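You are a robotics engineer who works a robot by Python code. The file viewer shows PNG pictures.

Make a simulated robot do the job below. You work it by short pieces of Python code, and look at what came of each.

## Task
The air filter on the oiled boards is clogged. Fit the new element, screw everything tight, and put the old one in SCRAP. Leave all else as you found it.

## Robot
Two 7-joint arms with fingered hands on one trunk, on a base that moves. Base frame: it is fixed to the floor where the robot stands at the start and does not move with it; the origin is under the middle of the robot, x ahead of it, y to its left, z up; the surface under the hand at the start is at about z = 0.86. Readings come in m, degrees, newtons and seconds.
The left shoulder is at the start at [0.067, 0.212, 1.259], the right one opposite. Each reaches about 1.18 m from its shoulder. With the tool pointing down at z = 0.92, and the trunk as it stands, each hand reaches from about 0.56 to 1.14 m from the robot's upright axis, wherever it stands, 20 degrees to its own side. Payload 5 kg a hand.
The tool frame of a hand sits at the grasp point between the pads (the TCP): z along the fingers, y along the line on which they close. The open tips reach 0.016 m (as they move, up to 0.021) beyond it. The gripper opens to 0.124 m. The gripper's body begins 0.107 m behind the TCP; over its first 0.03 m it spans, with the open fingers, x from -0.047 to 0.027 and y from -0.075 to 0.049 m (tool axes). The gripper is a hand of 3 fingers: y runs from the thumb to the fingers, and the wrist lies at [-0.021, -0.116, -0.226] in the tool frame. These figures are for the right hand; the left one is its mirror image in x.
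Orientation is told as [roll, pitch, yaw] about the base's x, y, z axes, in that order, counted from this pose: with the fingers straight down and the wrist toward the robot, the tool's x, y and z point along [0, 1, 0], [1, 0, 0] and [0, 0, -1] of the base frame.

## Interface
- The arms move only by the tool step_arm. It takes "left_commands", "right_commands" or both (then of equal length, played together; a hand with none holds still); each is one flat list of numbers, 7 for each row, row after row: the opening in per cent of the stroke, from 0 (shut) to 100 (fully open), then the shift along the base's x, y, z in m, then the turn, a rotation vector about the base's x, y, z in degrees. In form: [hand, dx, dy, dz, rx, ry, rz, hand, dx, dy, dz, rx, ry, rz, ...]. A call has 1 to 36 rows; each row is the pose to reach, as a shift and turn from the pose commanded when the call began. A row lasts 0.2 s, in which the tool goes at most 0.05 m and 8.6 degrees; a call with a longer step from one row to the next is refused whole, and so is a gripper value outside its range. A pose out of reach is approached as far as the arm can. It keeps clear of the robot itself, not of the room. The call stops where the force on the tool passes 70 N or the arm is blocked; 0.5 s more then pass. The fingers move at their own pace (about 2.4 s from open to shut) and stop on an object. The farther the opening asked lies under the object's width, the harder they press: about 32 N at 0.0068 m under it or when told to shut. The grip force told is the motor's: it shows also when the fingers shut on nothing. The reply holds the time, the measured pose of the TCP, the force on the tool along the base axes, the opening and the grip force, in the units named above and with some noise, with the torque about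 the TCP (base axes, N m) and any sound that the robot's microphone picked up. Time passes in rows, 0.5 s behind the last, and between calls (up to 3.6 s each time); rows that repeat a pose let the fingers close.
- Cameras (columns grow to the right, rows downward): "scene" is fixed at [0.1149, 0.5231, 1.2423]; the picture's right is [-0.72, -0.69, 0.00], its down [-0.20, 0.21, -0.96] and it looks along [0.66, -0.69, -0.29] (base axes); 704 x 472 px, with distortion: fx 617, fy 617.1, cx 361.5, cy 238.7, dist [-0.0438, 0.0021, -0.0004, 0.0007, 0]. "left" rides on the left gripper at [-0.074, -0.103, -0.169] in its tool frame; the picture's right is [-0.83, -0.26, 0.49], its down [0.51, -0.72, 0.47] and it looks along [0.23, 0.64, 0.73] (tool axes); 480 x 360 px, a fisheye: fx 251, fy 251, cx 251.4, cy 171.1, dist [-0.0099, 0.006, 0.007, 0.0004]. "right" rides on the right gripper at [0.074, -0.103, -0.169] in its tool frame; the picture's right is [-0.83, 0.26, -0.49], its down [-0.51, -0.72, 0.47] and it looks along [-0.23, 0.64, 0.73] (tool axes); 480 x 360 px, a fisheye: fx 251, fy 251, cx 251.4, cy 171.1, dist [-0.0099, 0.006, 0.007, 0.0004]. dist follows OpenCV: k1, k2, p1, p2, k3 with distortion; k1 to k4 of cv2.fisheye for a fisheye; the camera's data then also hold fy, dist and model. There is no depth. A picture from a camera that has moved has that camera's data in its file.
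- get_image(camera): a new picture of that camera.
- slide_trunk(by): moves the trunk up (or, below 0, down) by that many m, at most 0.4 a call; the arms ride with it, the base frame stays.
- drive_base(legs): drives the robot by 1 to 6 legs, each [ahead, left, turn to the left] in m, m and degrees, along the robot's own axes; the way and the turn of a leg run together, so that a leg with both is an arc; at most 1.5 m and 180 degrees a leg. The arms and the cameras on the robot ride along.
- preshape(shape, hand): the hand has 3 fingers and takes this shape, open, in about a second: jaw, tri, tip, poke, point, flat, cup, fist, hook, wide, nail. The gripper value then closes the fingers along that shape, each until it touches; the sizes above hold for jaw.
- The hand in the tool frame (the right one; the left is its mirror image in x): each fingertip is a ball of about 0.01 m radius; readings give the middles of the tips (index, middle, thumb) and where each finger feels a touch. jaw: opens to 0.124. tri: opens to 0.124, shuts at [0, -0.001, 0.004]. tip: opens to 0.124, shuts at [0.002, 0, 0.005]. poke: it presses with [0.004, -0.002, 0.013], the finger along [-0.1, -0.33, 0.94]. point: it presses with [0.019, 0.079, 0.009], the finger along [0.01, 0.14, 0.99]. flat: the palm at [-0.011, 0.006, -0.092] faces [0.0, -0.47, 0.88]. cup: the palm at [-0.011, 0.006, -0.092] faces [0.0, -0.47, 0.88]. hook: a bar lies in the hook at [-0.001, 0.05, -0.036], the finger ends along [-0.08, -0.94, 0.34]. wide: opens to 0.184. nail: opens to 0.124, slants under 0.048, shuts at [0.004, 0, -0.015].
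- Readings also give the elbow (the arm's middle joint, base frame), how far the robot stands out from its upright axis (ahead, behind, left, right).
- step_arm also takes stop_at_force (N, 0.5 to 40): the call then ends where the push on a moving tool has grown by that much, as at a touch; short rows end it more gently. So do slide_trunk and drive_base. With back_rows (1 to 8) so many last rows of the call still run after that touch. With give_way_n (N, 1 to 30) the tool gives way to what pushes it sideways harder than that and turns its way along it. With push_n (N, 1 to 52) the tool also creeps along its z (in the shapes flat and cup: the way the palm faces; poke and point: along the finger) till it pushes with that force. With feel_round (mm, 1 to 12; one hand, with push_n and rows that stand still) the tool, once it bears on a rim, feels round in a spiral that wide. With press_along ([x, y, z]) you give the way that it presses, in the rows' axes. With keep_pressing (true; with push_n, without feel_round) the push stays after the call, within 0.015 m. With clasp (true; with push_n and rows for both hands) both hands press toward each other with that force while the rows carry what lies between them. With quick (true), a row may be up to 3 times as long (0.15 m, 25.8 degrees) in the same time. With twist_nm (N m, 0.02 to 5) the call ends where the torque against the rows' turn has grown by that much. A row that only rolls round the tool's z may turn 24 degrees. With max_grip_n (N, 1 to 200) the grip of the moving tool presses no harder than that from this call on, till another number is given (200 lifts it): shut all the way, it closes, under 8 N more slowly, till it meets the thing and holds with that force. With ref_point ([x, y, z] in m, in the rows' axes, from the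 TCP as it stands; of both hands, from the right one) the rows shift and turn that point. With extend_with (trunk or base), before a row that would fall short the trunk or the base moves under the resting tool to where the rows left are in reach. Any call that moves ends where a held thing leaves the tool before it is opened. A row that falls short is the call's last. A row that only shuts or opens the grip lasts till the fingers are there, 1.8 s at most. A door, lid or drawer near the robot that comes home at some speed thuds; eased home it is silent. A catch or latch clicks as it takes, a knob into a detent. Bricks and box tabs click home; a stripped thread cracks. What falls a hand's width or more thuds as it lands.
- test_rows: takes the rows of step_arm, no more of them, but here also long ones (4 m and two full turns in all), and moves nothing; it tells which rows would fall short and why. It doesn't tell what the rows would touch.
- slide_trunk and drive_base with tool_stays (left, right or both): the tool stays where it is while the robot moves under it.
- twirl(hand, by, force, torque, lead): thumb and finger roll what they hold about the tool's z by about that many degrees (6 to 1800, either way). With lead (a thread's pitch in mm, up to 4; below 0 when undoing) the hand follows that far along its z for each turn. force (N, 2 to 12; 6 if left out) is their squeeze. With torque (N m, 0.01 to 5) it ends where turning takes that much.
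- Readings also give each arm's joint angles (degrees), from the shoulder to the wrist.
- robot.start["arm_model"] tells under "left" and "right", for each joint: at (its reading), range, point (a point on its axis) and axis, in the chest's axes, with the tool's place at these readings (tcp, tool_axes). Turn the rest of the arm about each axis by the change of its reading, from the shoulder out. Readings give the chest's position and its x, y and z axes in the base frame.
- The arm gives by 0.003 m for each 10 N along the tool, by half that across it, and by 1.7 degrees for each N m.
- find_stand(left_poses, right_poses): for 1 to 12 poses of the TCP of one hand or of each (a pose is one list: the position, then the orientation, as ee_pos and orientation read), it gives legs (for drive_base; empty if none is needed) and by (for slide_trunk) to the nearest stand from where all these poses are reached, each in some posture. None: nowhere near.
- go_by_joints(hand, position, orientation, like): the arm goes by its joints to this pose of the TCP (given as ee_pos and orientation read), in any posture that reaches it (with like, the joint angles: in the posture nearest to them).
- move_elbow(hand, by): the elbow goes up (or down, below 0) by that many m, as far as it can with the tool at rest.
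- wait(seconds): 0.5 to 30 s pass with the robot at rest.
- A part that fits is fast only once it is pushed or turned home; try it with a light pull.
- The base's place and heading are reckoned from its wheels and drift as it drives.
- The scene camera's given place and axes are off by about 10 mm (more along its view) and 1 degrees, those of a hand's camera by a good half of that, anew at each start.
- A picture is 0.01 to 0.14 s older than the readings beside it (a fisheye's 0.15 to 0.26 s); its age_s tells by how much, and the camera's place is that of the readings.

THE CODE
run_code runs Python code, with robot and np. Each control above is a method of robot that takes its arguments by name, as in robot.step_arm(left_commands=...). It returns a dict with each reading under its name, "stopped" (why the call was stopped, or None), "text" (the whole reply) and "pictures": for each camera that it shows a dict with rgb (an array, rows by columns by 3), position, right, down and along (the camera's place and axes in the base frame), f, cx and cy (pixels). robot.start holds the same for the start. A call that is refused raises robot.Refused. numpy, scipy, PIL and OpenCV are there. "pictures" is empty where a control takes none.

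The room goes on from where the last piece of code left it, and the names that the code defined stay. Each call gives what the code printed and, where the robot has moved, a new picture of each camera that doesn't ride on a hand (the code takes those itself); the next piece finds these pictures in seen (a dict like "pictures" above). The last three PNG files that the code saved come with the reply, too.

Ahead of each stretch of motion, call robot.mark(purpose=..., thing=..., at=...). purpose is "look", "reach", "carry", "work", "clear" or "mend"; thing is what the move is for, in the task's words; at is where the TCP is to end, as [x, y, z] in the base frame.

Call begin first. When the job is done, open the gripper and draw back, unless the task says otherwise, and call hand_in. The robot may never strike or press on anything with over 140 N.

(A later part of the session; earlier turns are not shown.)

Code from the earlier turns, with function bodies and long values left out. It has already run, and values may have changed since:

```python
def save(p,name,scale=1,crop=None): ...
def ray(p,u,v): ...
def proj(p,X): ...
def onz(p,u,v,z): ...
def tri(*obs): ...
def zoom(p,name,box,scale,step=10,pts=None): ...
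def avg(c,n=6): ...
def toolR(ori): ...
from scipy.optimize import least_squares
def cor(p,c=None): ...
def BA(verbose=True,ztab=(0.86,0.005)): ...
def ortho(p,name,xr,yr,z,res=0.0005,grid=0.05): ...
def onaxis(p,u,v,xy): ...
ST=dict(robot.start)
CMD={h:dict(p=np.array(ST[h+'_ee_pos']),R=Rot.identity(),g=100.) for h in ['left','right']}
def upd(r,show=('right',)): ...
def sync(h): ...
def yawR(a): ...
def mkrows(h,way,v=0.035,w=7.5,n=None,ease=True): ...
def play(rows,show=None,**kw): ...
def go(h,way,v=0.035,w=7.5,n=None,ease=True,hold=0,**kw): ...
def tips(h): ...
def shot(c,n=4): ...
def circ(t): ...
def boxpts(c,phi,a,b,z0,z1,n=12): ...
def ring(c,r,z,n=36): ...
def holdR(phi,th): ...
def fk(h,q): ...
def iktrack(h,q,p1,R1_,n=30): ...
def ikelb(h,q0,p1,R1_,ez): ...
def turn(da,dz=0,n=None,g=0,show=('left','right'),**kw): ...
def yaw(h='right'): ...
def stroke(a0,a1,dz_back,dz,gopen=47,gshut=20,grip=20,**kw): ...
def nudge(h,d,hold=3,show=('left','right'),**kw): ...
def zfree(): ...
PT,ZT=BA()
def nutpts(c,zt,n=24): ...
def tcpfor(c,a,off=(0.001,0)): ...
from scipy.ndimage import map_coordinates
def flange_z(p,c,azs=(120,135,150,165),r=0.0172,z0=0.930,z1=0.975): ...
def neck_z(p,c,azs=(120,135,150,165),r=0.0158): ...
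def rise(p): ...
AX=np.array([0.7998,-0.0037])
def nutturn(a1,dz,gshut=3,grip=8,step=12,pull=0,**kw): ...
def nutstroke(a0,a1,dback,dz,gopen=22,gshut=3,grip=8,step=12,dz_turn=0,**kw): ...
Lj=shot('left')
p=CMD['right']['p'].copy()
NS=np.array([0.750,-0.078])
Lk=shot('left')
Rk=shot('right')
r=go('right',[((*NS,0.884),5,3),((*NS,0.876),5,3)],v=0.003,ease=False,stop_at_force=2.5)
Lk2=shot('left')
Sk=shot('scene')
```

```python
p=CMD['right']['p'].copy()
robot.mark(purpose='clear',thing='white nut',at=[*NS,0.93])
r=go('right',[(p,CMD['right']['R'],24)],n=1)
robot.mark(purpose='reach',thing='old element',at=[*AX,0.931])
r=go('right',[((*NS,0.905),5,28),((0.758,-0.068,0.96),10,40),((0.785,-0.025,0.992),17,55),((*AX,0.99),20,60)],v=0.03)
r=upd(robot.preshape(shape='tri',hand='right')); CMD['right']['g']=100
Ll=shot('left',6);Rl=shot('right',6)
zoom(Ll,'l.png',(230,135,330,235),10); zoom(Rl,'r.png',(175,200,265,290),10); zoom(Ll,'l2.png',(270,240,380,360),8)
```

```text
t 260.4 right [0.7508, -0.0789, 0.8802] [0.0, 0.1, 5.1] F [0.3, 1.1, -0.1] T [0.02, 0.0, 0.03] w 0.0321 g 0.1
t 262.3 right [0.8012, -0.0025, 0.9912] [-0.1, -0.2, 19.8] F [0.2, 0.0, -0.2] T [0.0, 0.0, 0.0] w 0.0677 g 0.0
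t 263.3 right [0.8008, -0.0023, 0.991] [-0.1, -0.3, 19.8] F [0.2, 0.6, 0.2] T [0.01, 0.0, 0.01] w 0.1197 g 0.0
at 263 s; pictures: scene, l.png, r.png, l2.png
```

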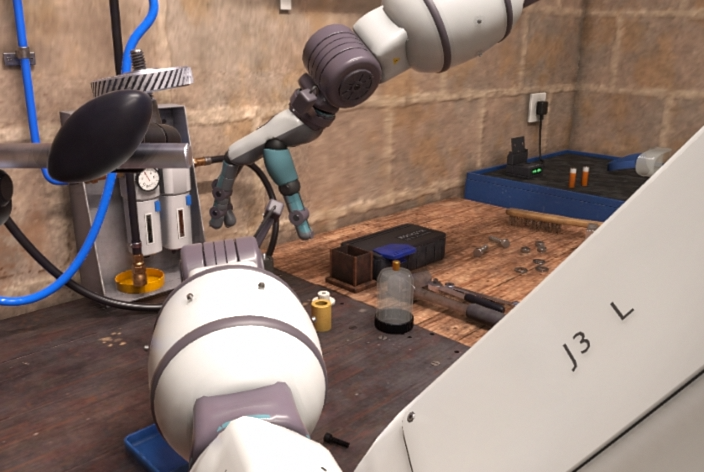

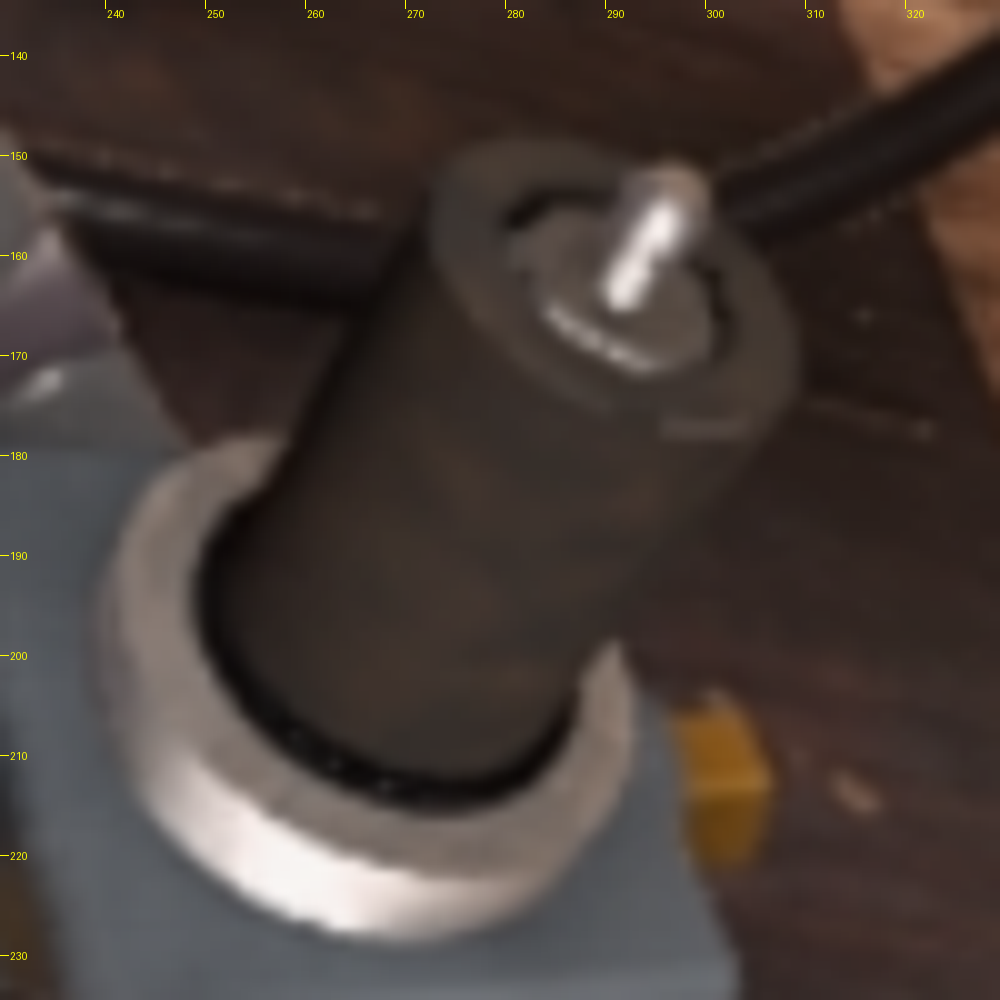

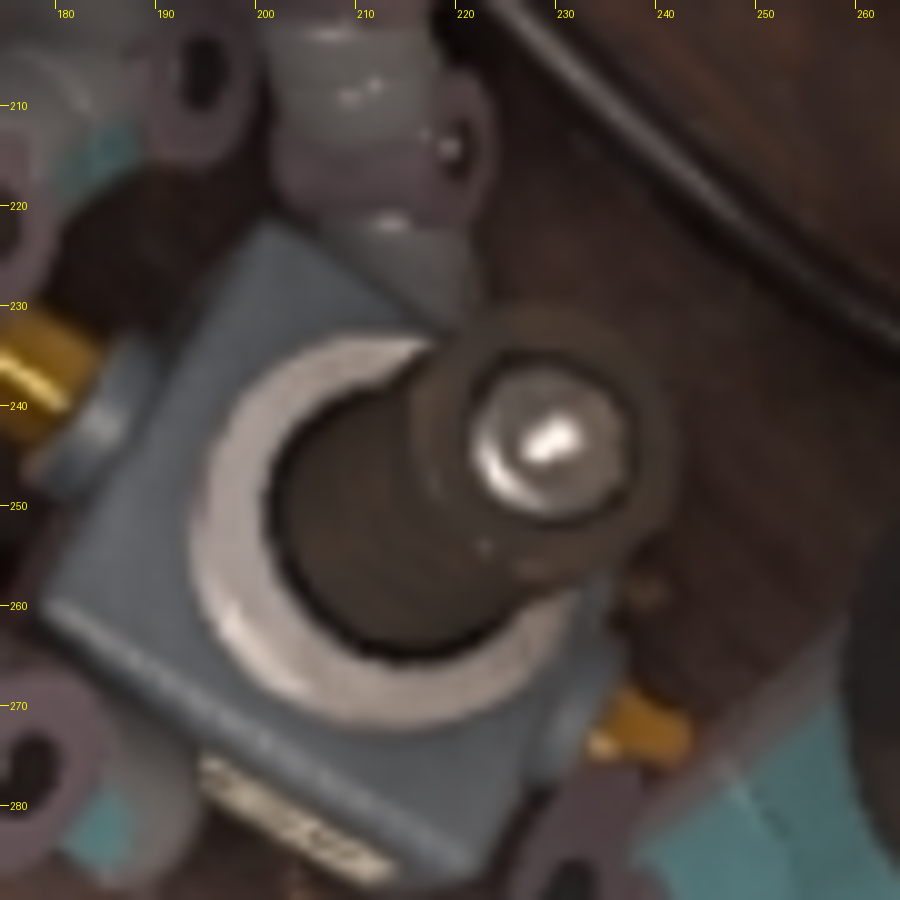

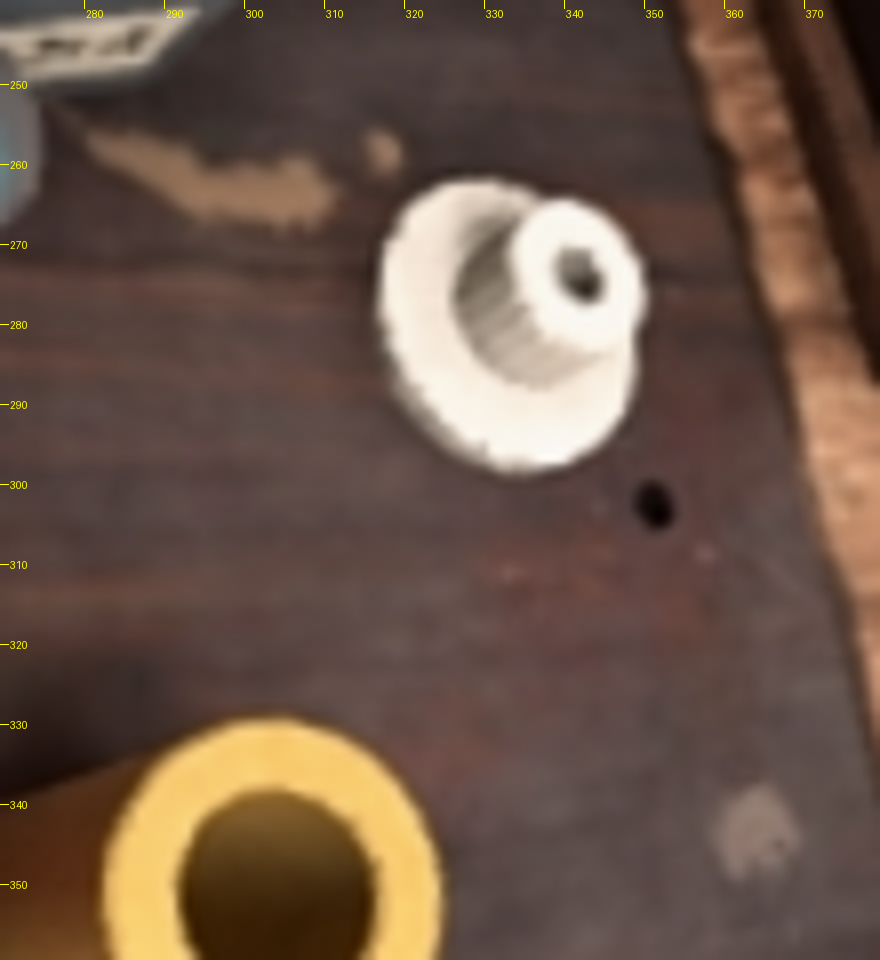

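```python
E,e=tri((cor(Ll),290.9,163.4),(cor(Rl),229,243.8)); print(E,e, onz(cor(Ll),290.9,163.4,0.94),onz(cor(Rl),229,243.8,0.94))
print('stud top',onaxis(Ll,296.3,154,AX),'nut',onz(cor(Ll),341.5,273.7,0.876))
AX=np.array([0.7998,-0.0036])
sync('right'); CMD['right']['R']=yawR(19.8); CMD['right']['p']=CMD['right']['p']-[0.0005,0.0006,0.0005]
r=go('right',[((*AX,0.968),20,55),((*AX,0.932),20,36)],n=9)
r=go('right',[((*AX,0.932),20,8)],n=1,hold=2,max_grip_n=10,show=('left','right'))
print(r['right_fingertips'],r.get('right_touch'),circ(tips('right')),r['right_mean force'])
OLDGRIP=dict(ST)
Lm=shot('left');Rm=shot('right',6)
zoom(Lm,'l.png',(220,110,350,240),7); zoom(Rm,'r.png',(195,180,305,290),8)
```

```text
[ 0.7995 -0.0044  0.9392] [0.0007, 0.0007] [ 0.79776437 -0.00417464  0.94      ] [ 0.79952052 -0.00370734  0.94      ]
stud top [ 0.7992 -0.0047  0.9474] nut [ 0.7506649  -0.07931192  0.876     ]
t 265.6 right [0.7983, -0.0054, 0.9311] [-0.1, -0.3, 20.1] F [0.1, -0.9, 0.4] T [-0.03, -0.02, 0.0] w 0.0452 g 0.0
t 267.1 left [0.7976, 0.0083, 0.8794] [-52.1, -0.3, 12.2] F [-0.1, -0.2, -0.1] T [0.04, -0.03, 0.04] w 0.0458 g 32.1
t 267.1 right [0.7983, -0.0055, 0.931] [-0.1, -0.3, 20.1] F [-0.7, -0.5, -0.5] T [-0.01, -0.04, -0.01] w 0.0228 g 7.4
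[[0.0118, 0.0188, 0.0035], [-0.0116, 0.0187, 0.0041], [-0.0006, -0.0215, 0.0029]] [[0.0066, 0.0121, 0.0038], [-0.0082, 0.0133, 0.0036], [0.0, -0.0129, 0.0027]] (array([ 0.7986, -0.0052]), np.float64(0.0218)) [-0.45, -0.38, 0.05]
at 267 s; pictures: scene, l.png, r.png
```

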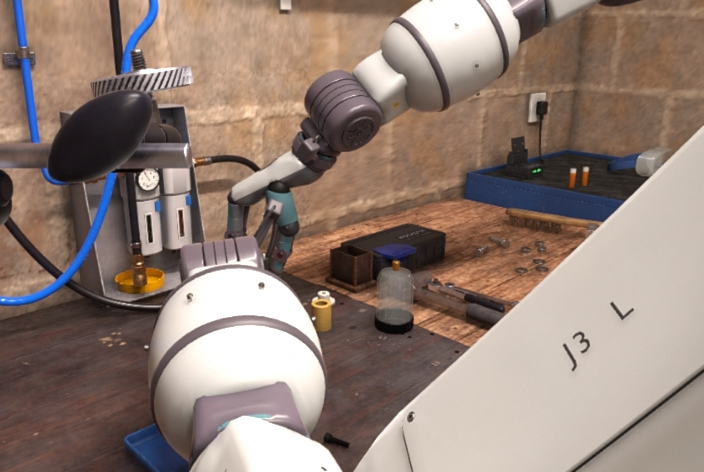

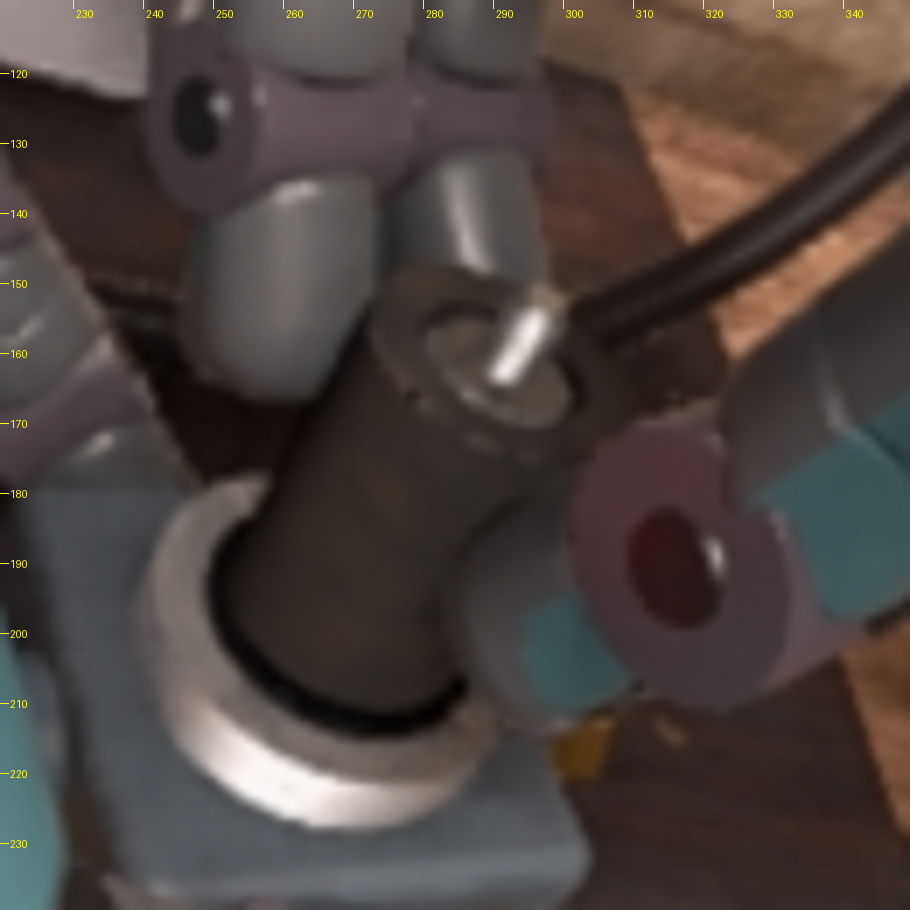

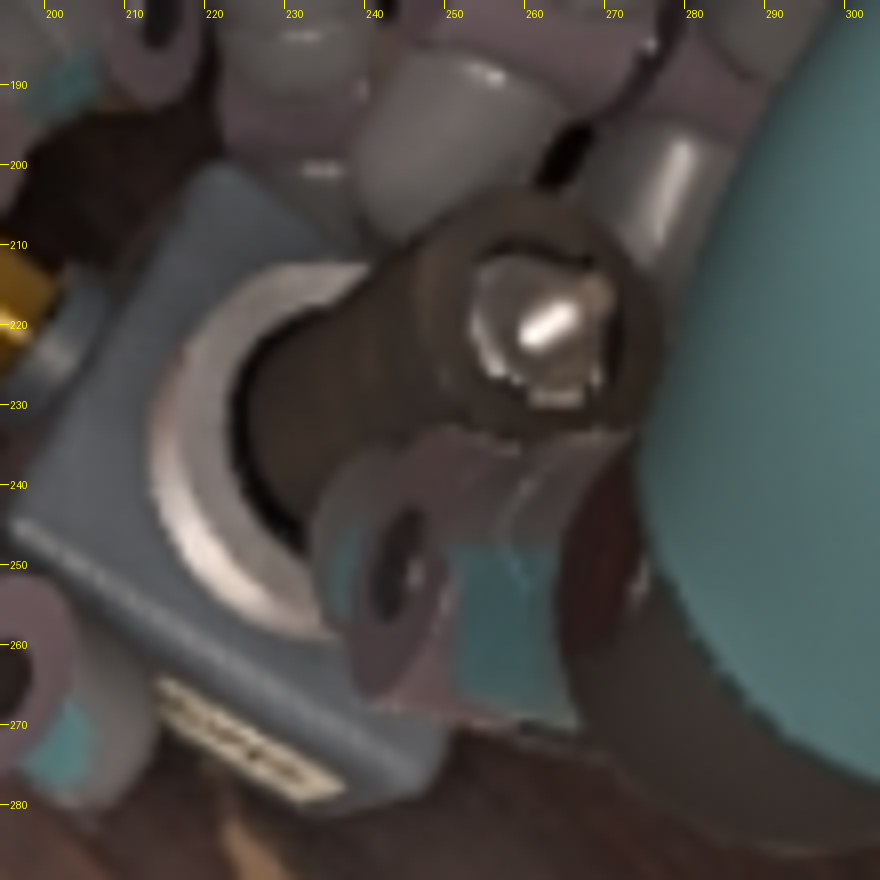

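```python
CMD['right']['p']=np.array([0.7988,-0.005,0.9312]); p=CMD['right']['p'].copy(); OS=np.array([0.598,-0.012])
robot.mark(purpose='carry',thing='old element (off the post)',at=[*OS,0.89])
way=[(p+[0,0,0.04],20,8),(p+[0,0,0.058],19,8),((0.76,-0.03,0.99),12,8),((0.68,-0.035,0.975),6,8),((0.61,-0.016,0.945),5,8),((*OS,0.902),5,8)]
r=go('right',[(p+[0,0,0.012],20,8)],n=2,stop_at_force=6,show=('left','right'))
print(r.get('right_touch'))
x=mkrows('right',way,v=0.025); t=robot.test_rows(right_commands=x.ravel().tolist())['text']; print(t)
if not r['stopped'] and 'every row' in t:
    r=play({'right':x})
Ln=shot('left',6);Rn=shot('right');Sn=shot('scene')
zoom(Ln,'l.png',(230,135,330,235),10); save(Rn,'r.png',2); zoom(Sn,'s.png',(300,260,420,370),8)
```

```text
t 268.1 left [0.7977, 0.0083, 0.8794] [-52.2, -0.3, 12.3] F [0.0, 0.7, 0.3] T [0.03, -0.03, -0.02] w 0.0458 g 32.4
t 268.1 right [0.7988, -0.0041, 0.9446] [-0.1, -0.3, 20.1] F [-1.1, 0.3, -0.7] T [0.01, 0.0, -0.04] w 0.0219 g 9.8
[[0.007, 0.012, 0.0044], [-0.0078, 0.0133, 0.0043], [0.0004, -0.0134, 0.003]]
every row is in reach
right fingertips at the last pose, as now bent (base frame): [[0.617, 0.002, 0.899], [0.619, -0.021, 0.899], [0.578, -0.013, 0.9]]
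t 271.3 right [0.5991, -0.0108, 0.9026] [-0.2, 0.0, 4.7] F [0.3, -0.4, -0.4] T [-0.04, 0.02, 0.01] w 0.0207 g 10.4
at 271 s; pictures: scene, l.png, r.png, s.png
```

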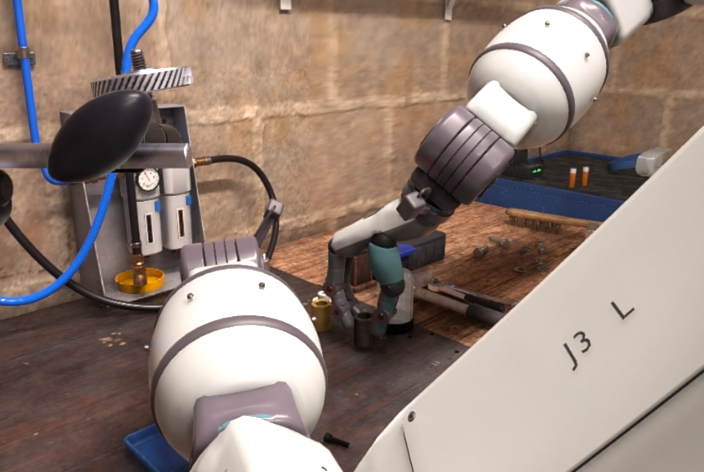

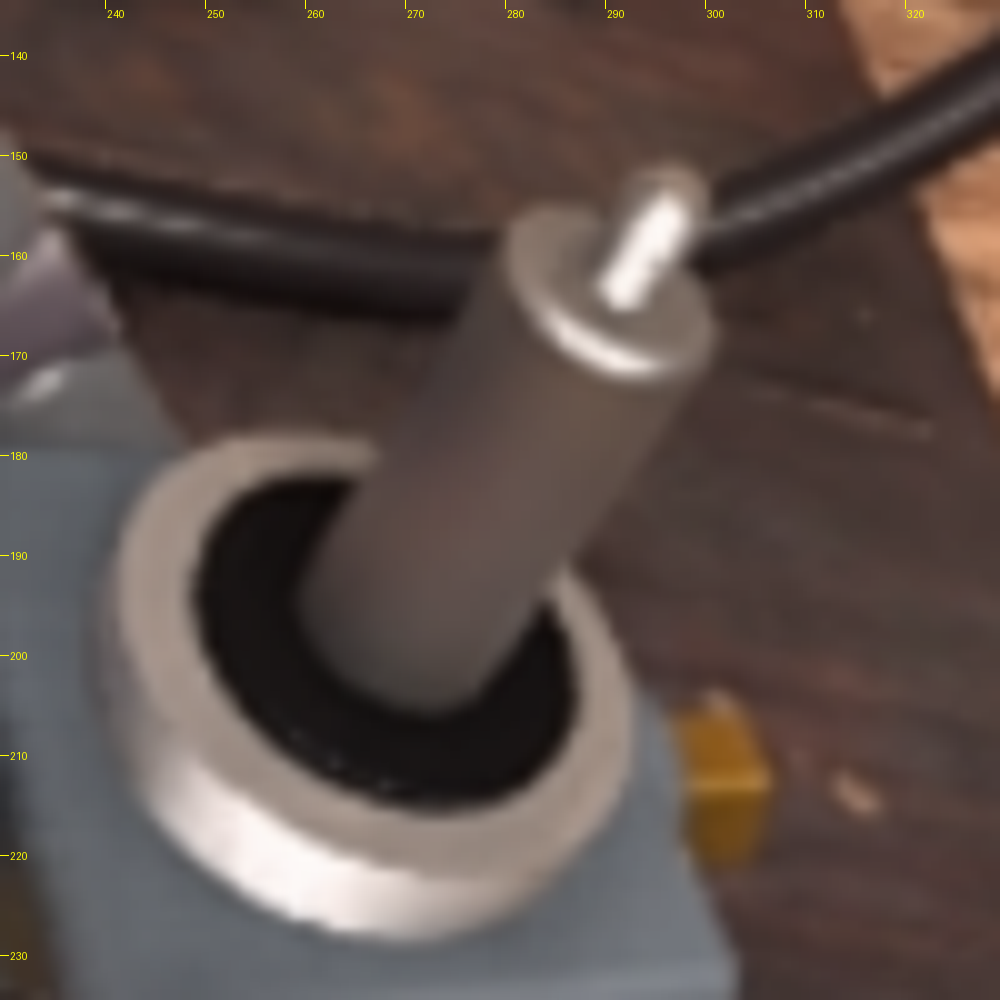

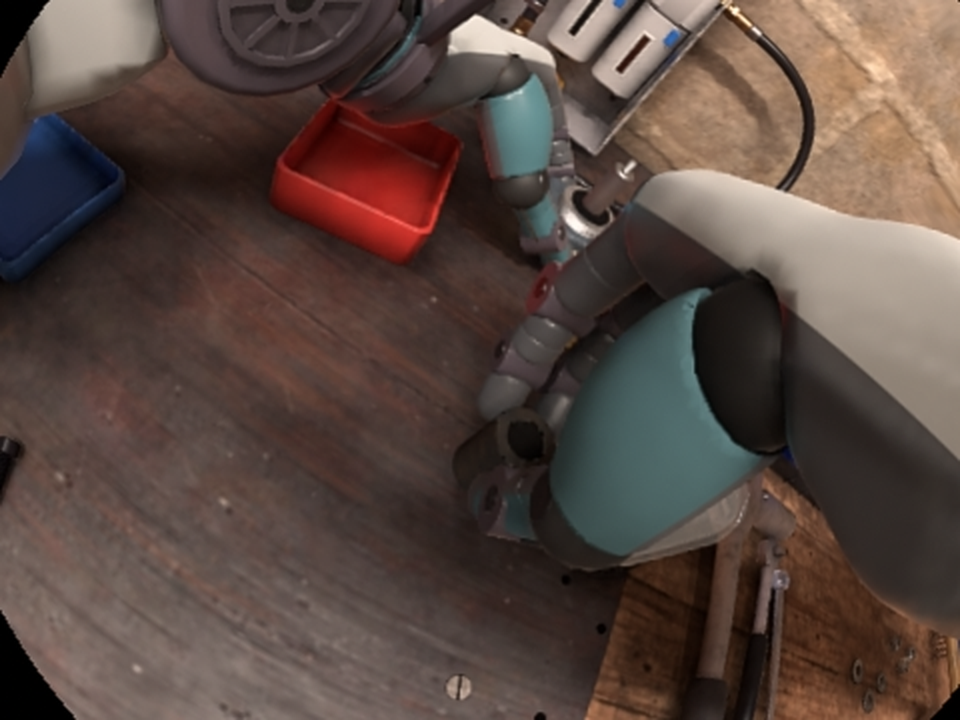

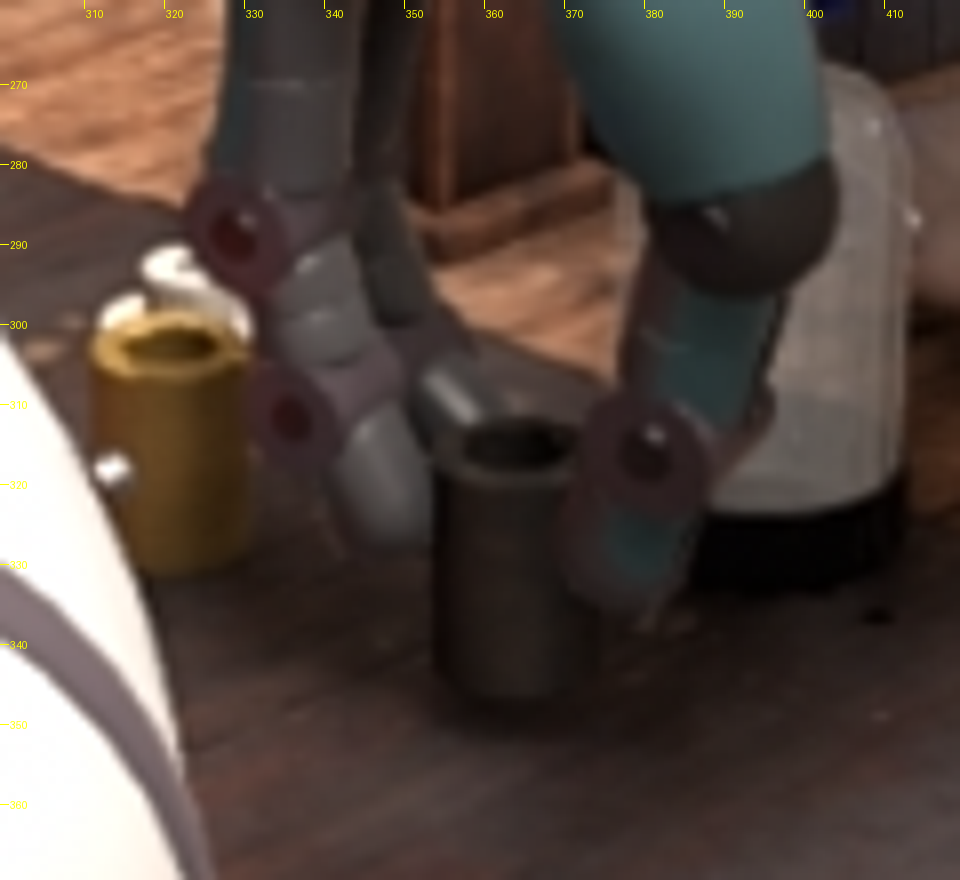

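```python
r=go('right',[((*OS,0.893),5,8),((*OS,0.884),5,8)],v=0.003,ease=False,stop_at_force=2.5)
OLD_DOWN=dict(ST); print(circ(tips('right')))
assert r['stopped']
p=CMD['right']['p'].copy(); NE=PT['new'][:2]
robot.mark(purpose='clear',thing='old element',at=[*OS,0.93])
r=go('right',[(p,CMD['right']['R'],36)],n=1)
robot.mark(purpose='reach',thing='new element',at=[*NE,0.891])
way=[(p+[0,0,0.022],5,36),(p+[0.012,0,0.04],5,36),((0.665,-0.0156,0.935),5,36),((*NE,0.922),5,36)]
x=mkrows('right',way,v=0.022); t=robot.test_rows(right_commands=x.ravel().tolist())['text']; print(t)
r=play({'right':x})
Ro=shot('right',6);So=shot('scene');Lo=shot('left')
zoom(Ro,'r.png',(195,180,305,290),8,pts=proj(cor(Ro),np.vstack([ring(NE,0.014,0.898),ring(NE,0.0085,0.898),tips('right')])))
zoom(So,'s.png',(280,240,400,360),8,pts=proj(cor(So),tips('right')))
```

```text
STOPPED: stopped in row 6 (right hand): the force on the tool changed by as much as was asked; the commanded pose now lies on the row's line, as far along as the tool got
t 273.1 right [0.5986, -0.0108, 0.8931] [-0.2, 0.0, 4.7] F [-0.2, 0.9, 1.3] T [0.02, 0.05, 0.02] w 0.0209 g 9.8
(array([ 0.5993, -0.0125]), np.float64(0.0221))
t 274.5 right [0.5989, -0.0109, 0.893] [-0.2, 0.0, 4.7] F [-0.2, -0.6, -0.7] T [0.0, -0.02, 0.02] w 0.0434 g 0.2
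every row is in reach
right fingertips at the last pose, as now bent (base frame): [[0.72, -0.001, 0.916], [0.721, -0.026, 0.917], [0.657, -0.02, 0.917]]
t 276.4 right [0.6897, -0.016, 0.921] [0.1, 0.0, 5.3] F [-0.7, -0.3, 0.4] T [-0.01, 0.01, -0.02] w 0.0439 g 0.0
at 276 s; pictures: scene, r.png, s.png
```

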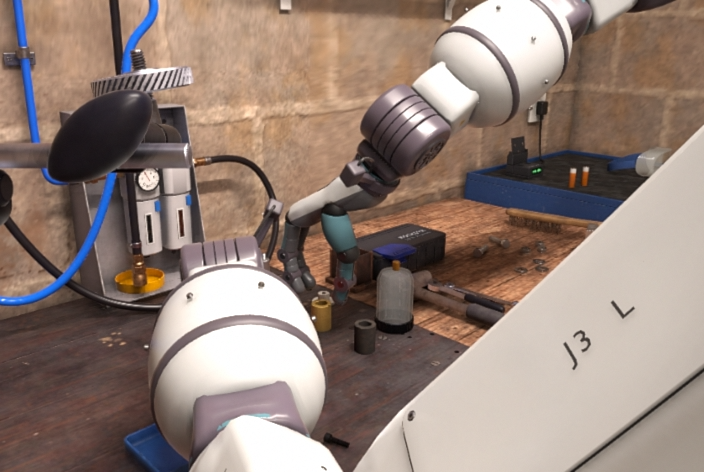

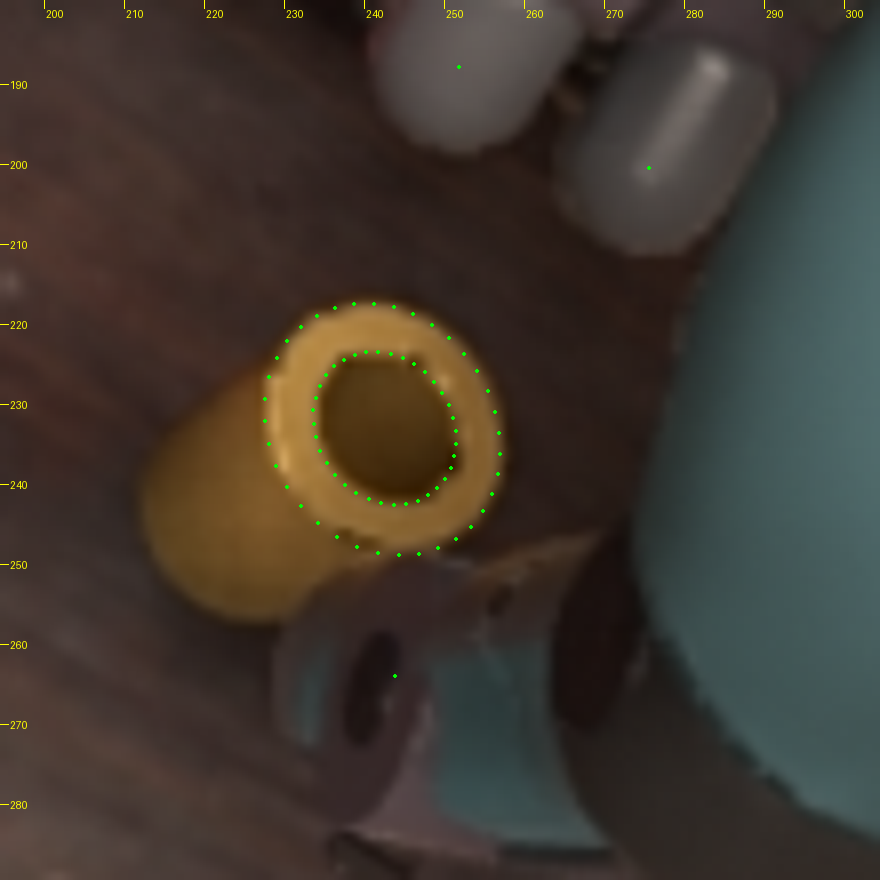

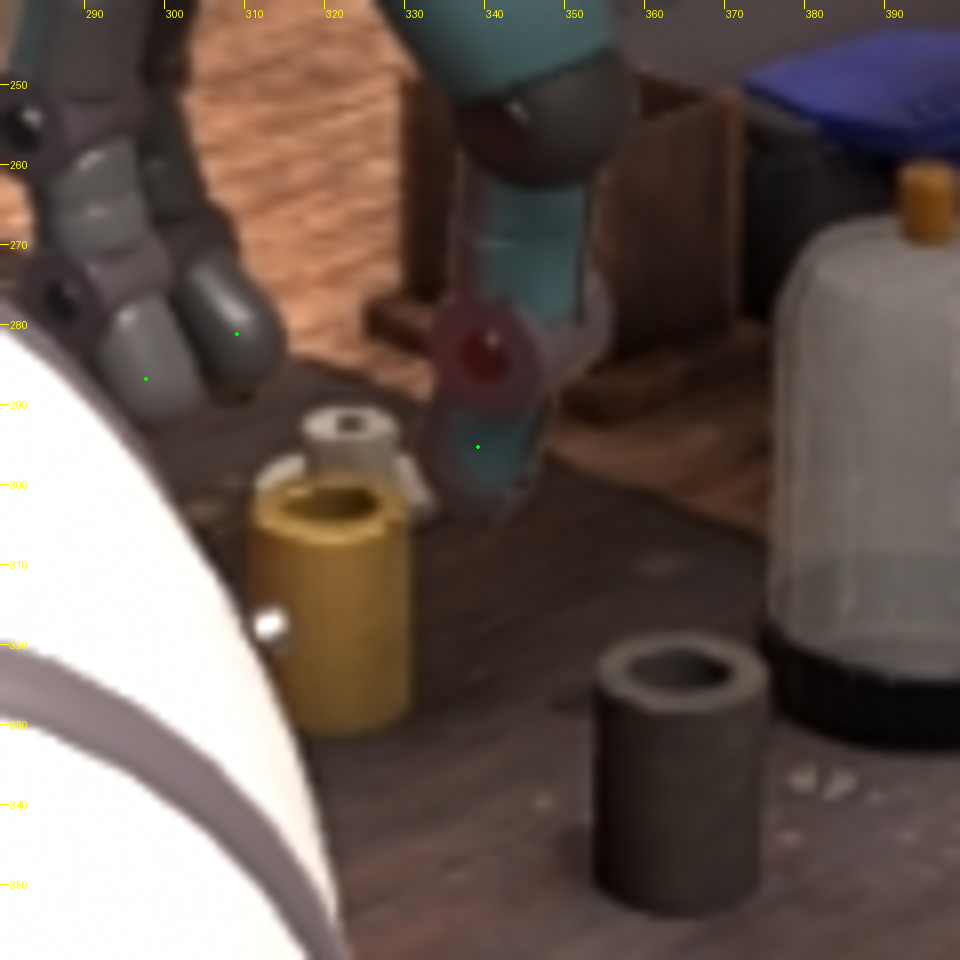

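```python
sync('right'); CMD['right']['R']=yawR(5.2)
NE=np.array([0.689,-0.0157])
r=go('right',[((*NE,0.8878),5,34)],v=0.014)
r=go('right',[((*NE,0.8878),5,8)],n=1,hold=3,max_grip_n=10)
print(r['right_fingertips'],r.get('right_touch'),circ(tips('right')))
Rp=shot('right',6); NEWGRIP=dict(ST)
robot.mark(purpose='carry',thing='new element (onto the post)',at=[*AX,0.929])
p=CMD['right']['p'].copy(); AX=np.array([0.7994,-0.0042])
way=[(p+[0,0,0.025],5,8),((0.705,-0.028,0.955),6,8),((0.755,-0.028,0.99),14,8),((0.795,-0.007,0.992),20,8),((*AX,0.981),20,8)]
r=go('right',way,v=0.022,hold=1)
print(r['right_fingertips'],r.get('right_touch'),circ(tips('right')))
Lq=shot('left',6);Rq=shot('right',6)
zoom(Rp,'r0.png',(195,180,305,290),8); zoom(Rq,'r.png',(195,180,305,290),8); zoom(Lq,'l.png',(250,70,370,190),8)
```

```text
t 277.5 right [0.688, -0.0162, 0.8876] [0.1, -0.1, 5.3] F [-0.8, -0.3, -0.4] T [0.0, 0.01, 0.0] w 0.0429 g 0.1
t 279.6 right [0.6879, -0.0161, 0.8878] [0.1, -0.1, 5.3] F [0.6, -0.3, -0.4] T [-0.04, -0.03, -0.01] w 0.0184 g 8.8
[[0.0121, 0.017, 0.0058], [-0.0131, 0.0197, 0.0049], [-0.0008, -0.0219, 0.0024]] [[0.0076, 0.0107, 0.0051], [-0.0092, 0.0115, 0.0049], [-0.0001, -0.0117, 0.0032]] (array([ 0.6884, -0.0185]), np.float64(0.0222))
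t 282.2 right [0.7981, -0.0055, 0.9798] [0.4, -0.1, 20.0] F [-0.6, -0.3, -1.0] T [0.0, 0.0, -0.01] w 0.0189 g 9.3
[[0.0133, 0.0169, 0.0051], [-0.0131, 0.0197, 0.0049], [0.0, -0.0205, 0.0036]] [[0.008, 0.0115, 0.0051], [-0.0084, 0.0128, 0.0033], [0.0006, -0.0133, 0.0042]] (array([ 0.7998, -0.0067]), np.float64(0.0217))
at 282 s; pictures: scene, r0.png, r.png, l.png
```

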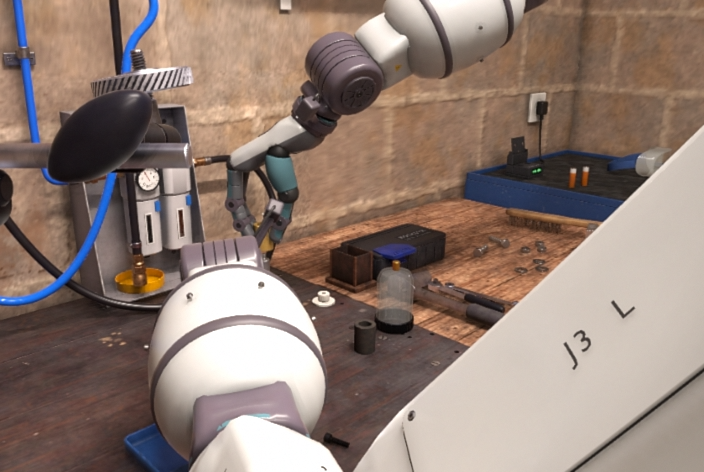

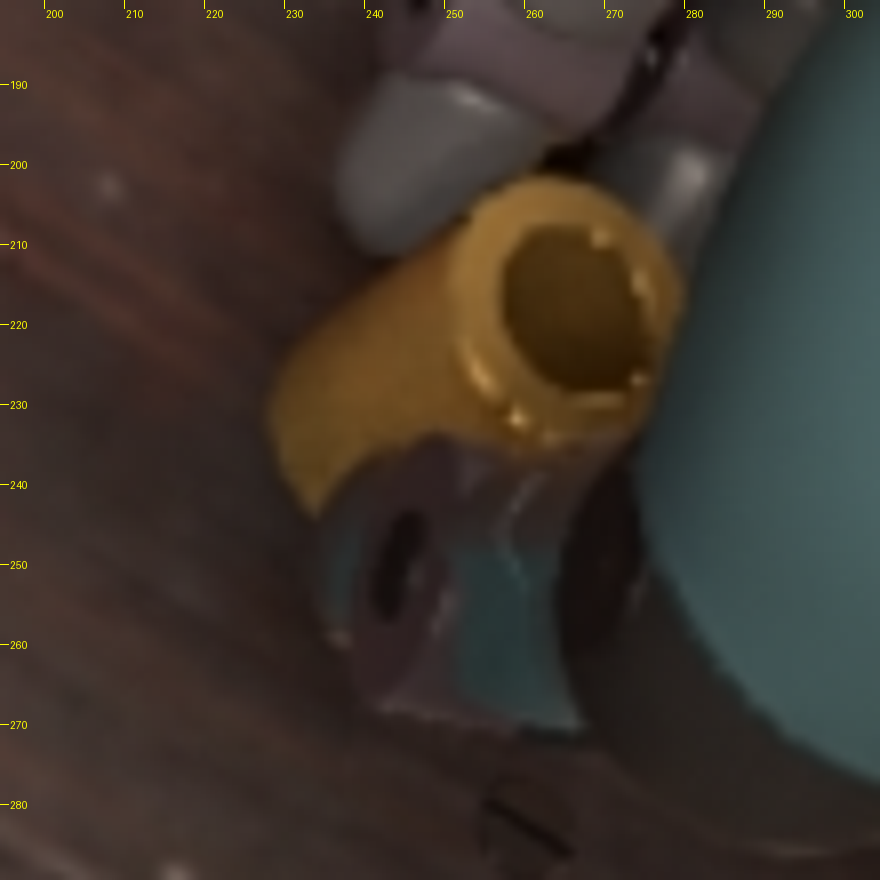

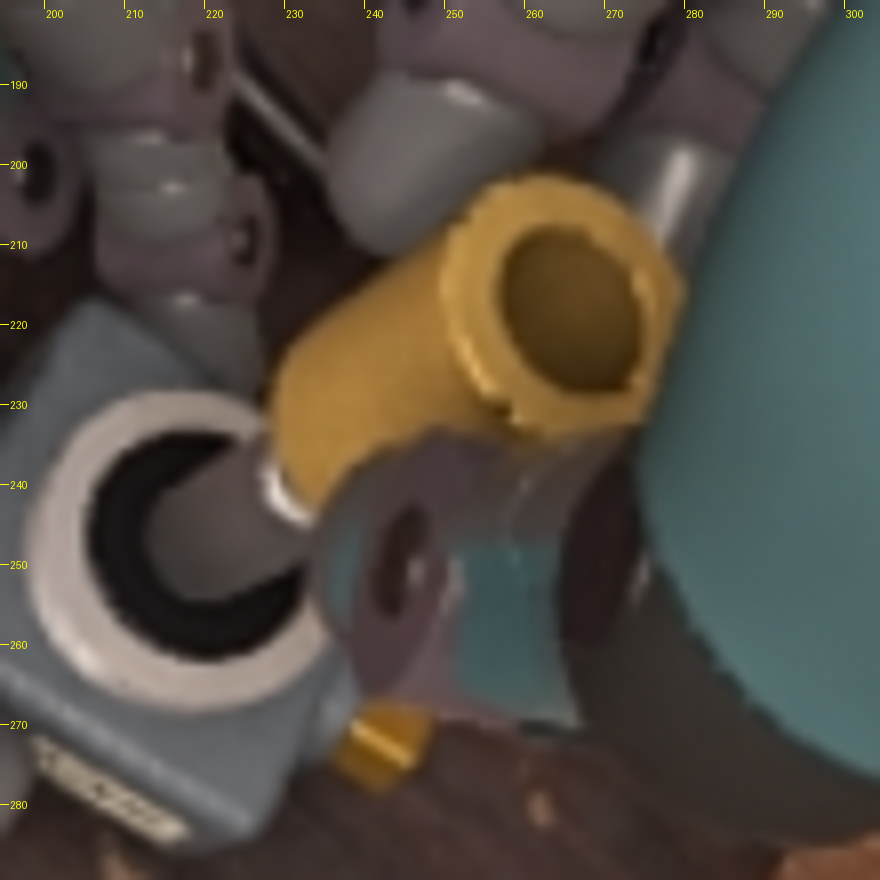

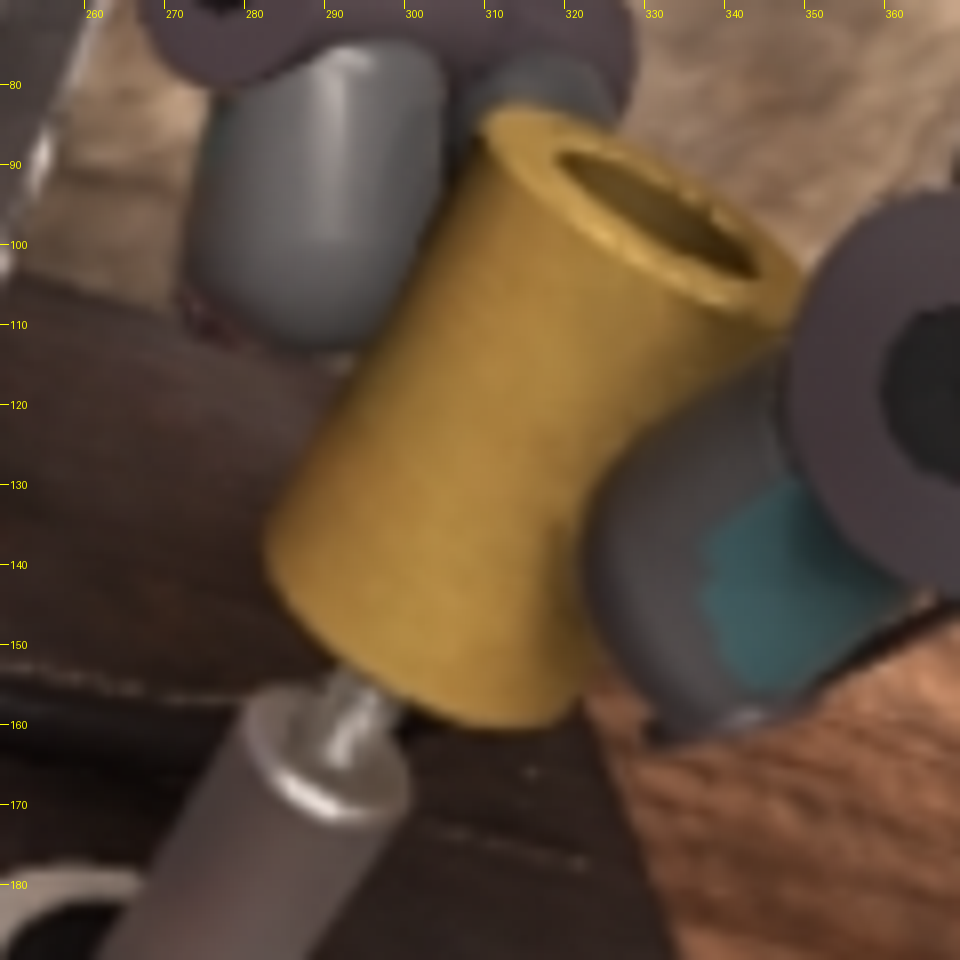

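```python
def fit_circle(p,c,r,sign,azs=None,chan=None,span=2.5,fit_r=False,it=3):
    """move a level circle across the line of sight till it lies on image edges; sign=+1: brighter outside"""
    q=cor(p); g=p['rgb'].astype(float); g=g.mean(2) if chan is None else g@np.array(chan,float)
    azs=np.radians(np.arange(0,360,8) if azs is None else azs); c=np.array(c,float)
    def P_(c,r): return proj(q,np.c_[c[0]+r*np.cos(azs),c[1]+r*np.sin(azs),np.full(len(azs),c[2])])
    for k in range(it):
        uv=P_(c,r); t=(lambda a:a)(proj(q,np.c_[c[0]+r*np.cos(azs+.01),c[1]+r*np.sin(azs+.01),np.full(len(azs),c[2])])-uv)
        n=np.c_[t[:,1],-t[:,0]]; n/=np.linalg.norm(n,axis=1)[:,None]; n*=np.sign(((P_(c,r*1.05)-uv)*n).sum(1))[:,None]
        s=np.arange(-span,span+.01,.1); S=uv[:,None]+n[:,None]*s[None,:,None]
        I=map_coordinates(g,[S[...,1],S[...,0]],order=3); G=np.gradient(I,axis=1)*sign; e=uv+n*s[G.argmax(1)][:,None]
        def f(x): return ((P_(c+[x[0],x[1],0],r+(x[2] if fit_r else 0))-e)*n).sum(1)
        sol=least_squares(f,np.zeros(3),loss='soft_l1',f_scale=0.3,x_scale=0.001); c[:2]+=sol.x[:2]; r+=sol.x[2] if fit_r else 0
    return c,r,proj(q,c)[0],np.abs(sol.fun).mean()
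azn=np.r_[np.arange(50,260,6)]
def seat(p,azs=azn): return fit_circle(p,[*AX,0.9015],0.0158,+1,azs,fit_r=True)
for n,p in [('Ln',Ln),('Lq',Lq),('Rq',Rq),('Rl',Rl),('Ll',Ll)]: print(n,seat(p,azn if n[0]=='L' else np.arange(60,230,6)))
print('post top L',fit_circle(Lq,[*AX,0.9385],0.0078,-1,np.r_[np.arange(10,70,6),np.arange(220,280,6)],fit_r=True))
eL=fit_circle(Lq,onz(cor(Lq),331,96,0.99),0.0085,+1,fit_r=True); eR=fit_circle(Rq,onz(cor(Rq),265.8,218,0.99),0.0085,+1,fit_r=True); print(eL,eR)
def shifted(p,d): q=cor(p); q['position']=q['position']+d; return q
sL=seat(Lq)[0]; sR=seat(Rq,np.arange(60,230,6))[0]
qL=cor(Lq); qR=shifted(Rq,sL-sR)
Et,e=tri((qL,*eL[2]),(qR,*eR[2])); print('top',Et,e,'offset',Et-sL)
def cyl(c,zt,h=0.0372): return np.vstack([ring(c,0.014,zt),ring(c,0.0085,zt),ring(c,0.014,zt-h)])
zoom(Lq,'l.png',(240,70,370,230),7,pts=proj(qL,np.vstack([cyl(Et,Et[2]),ring(sL,0.0158,0.9015),ring(sL,0.0078,0.9385)])))
zoom(Rq,'r.png',(195,180,305,290),8,pts=proj(qR,np.vstack([cyl(Et,Et[2]),ring(sL,0.0158,0.9015),ring(sL,0.0078,0.9385)])))
```

```text
Ln (array([ 0.79896623, -0.00454749,  0.9015    ]), np.float64(0.01573629192497975), array([268.21848109, 198.55467911]), np.float64(0.1952064179622228))
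Lq (array([ 0.79819774, -0.00396966,  0.9015    ]), np.float64(0.015577588045178357), array([268.07469831, 198.64337165]), np.float64(0.1890454296114113))
Rq (array([ 0.80036251, -0.00449497,  0.9015    ]), np.float64(0.01567374515431561), array([219.32692148, 247.75783924]), np.float64(0.10169362377282513))
Rl (array([ 0.80027612, -0.00406578,  0.9015    ]), np.float64(0.015509631911144092), array([214.59727238, 251.99763988]), np.float64(0.14068931314264188))
Ll (array([ 0.79869265, -0.00457688,  0.9015    ]), np.float64(0.015689720952426683), array([268.21439239, 198.63107451]), np.float64(0.1797783413950871))
post top L (array([ 0.79817882, -0.00398357,  0.9385    ]), np.float64(0.007908242126804332), array([290.3414956 , 163.90770542]), np.float64(0.2154143158346459))
(array([ 0.80328849, -0.00706885,  0.99      ]), np.float64(0.007867429323453811), array([331.98923466,  96.15843217]), np.float64(0.39116418967855765)) (array([ 0.80323192, -0.00447063,  0.99      ]), np.float64(0.008356221614110601), array([266.09949673, 218.24773211]), np.float64(0.2789128554603507))
top [ 0.7994 -0.0041  0.9916] [0.0006, 0.0006] offset [ 0.00120226 -0.00013034  0.0901    ]
at 282 s; pictures: l.png, r.png
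```

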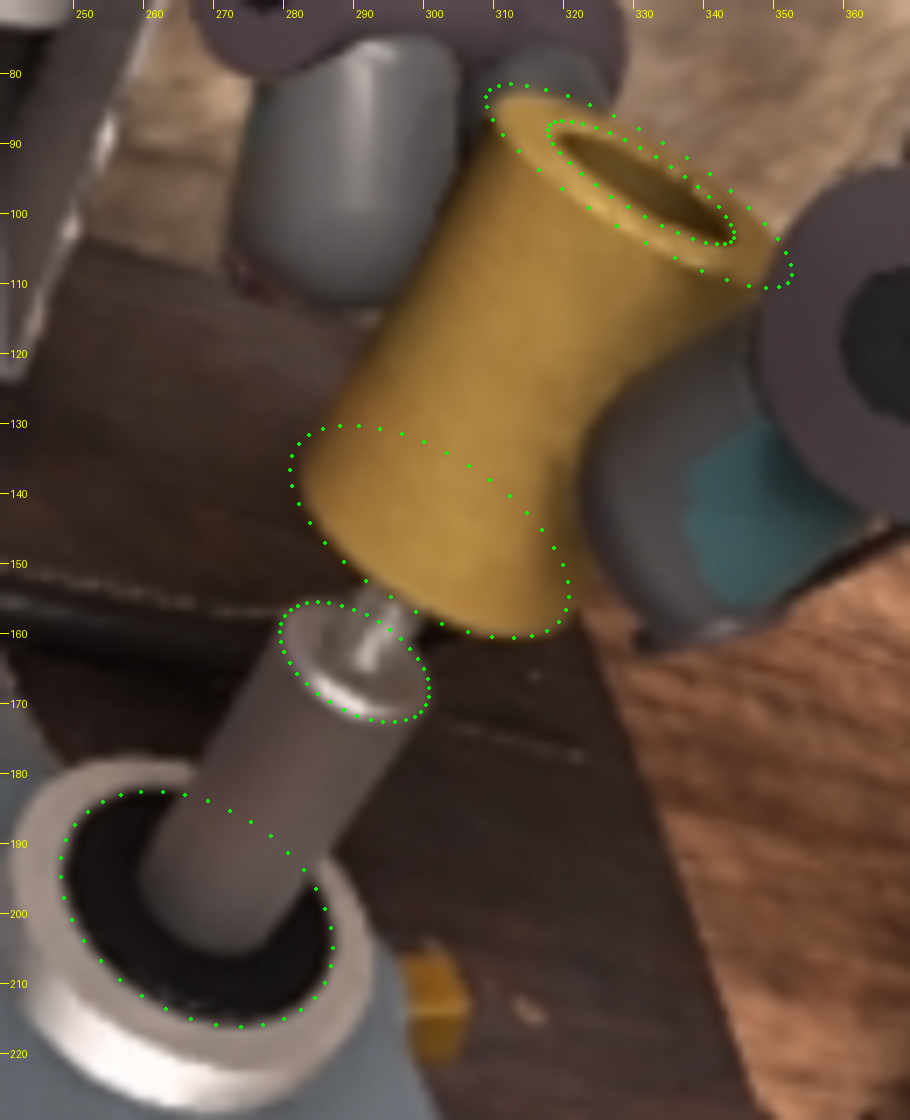

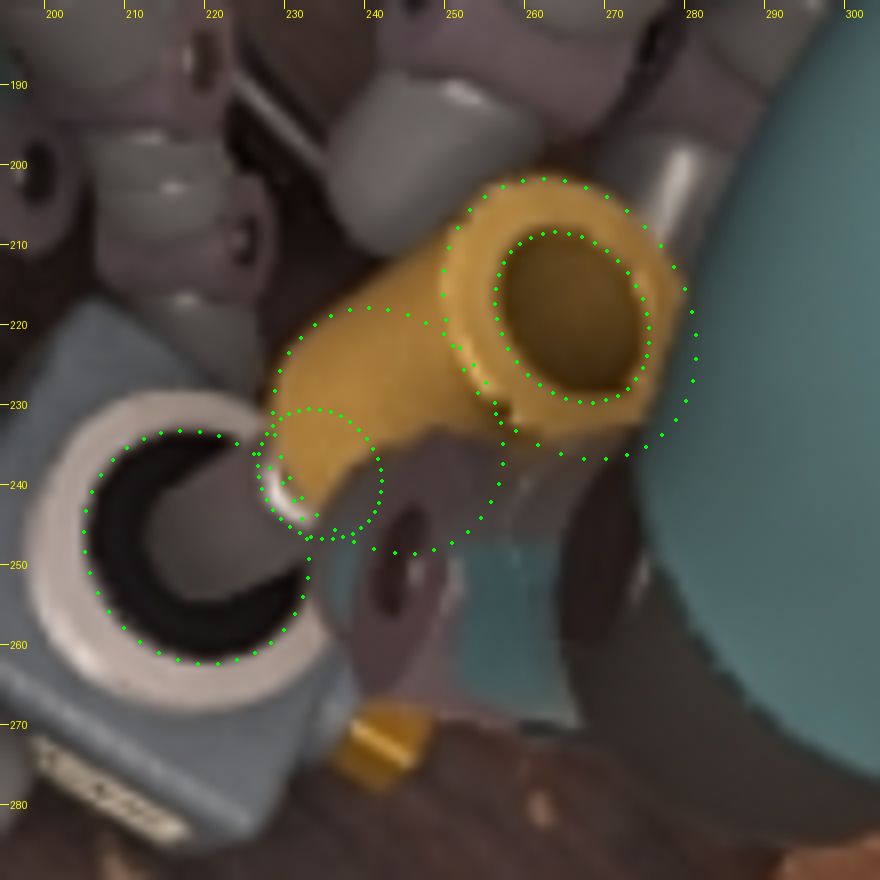

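```python
p=CMD['right']['p']+[-0.0009,0.0005,0]
r=go('right',[(p+[0,0,-0.005],20,8),(p+[0,0,-0.025],20,8)],v=0.004,ease=False,stop_at_force=3,show=('left','right'))
Lr=shot('left',6);Rr_=shot('right',6)
zoom(Lr,'l.png',(240,90,370,230),7); zoom(Rr_,'r.png',(195,180,305,290),8)
```

```text
t 283.9 left [0.7975, 0.0083, 0.8794] [-52.2, -0.3, 12.1] F [-0.4, 0.3, 1.6] T [0.02, -0.01, -0.03] w 0.0458 g 32.1
t 283.9 right [0.7979, -0.004, 0.956] [0.4, 0.0, 20.0] F [0.7, -0.2, -1.0] T [-0.01, 0.01, -0.06] w 0.019 g 10.1
at 284 s; pictures: scene, l.png, r.png
```

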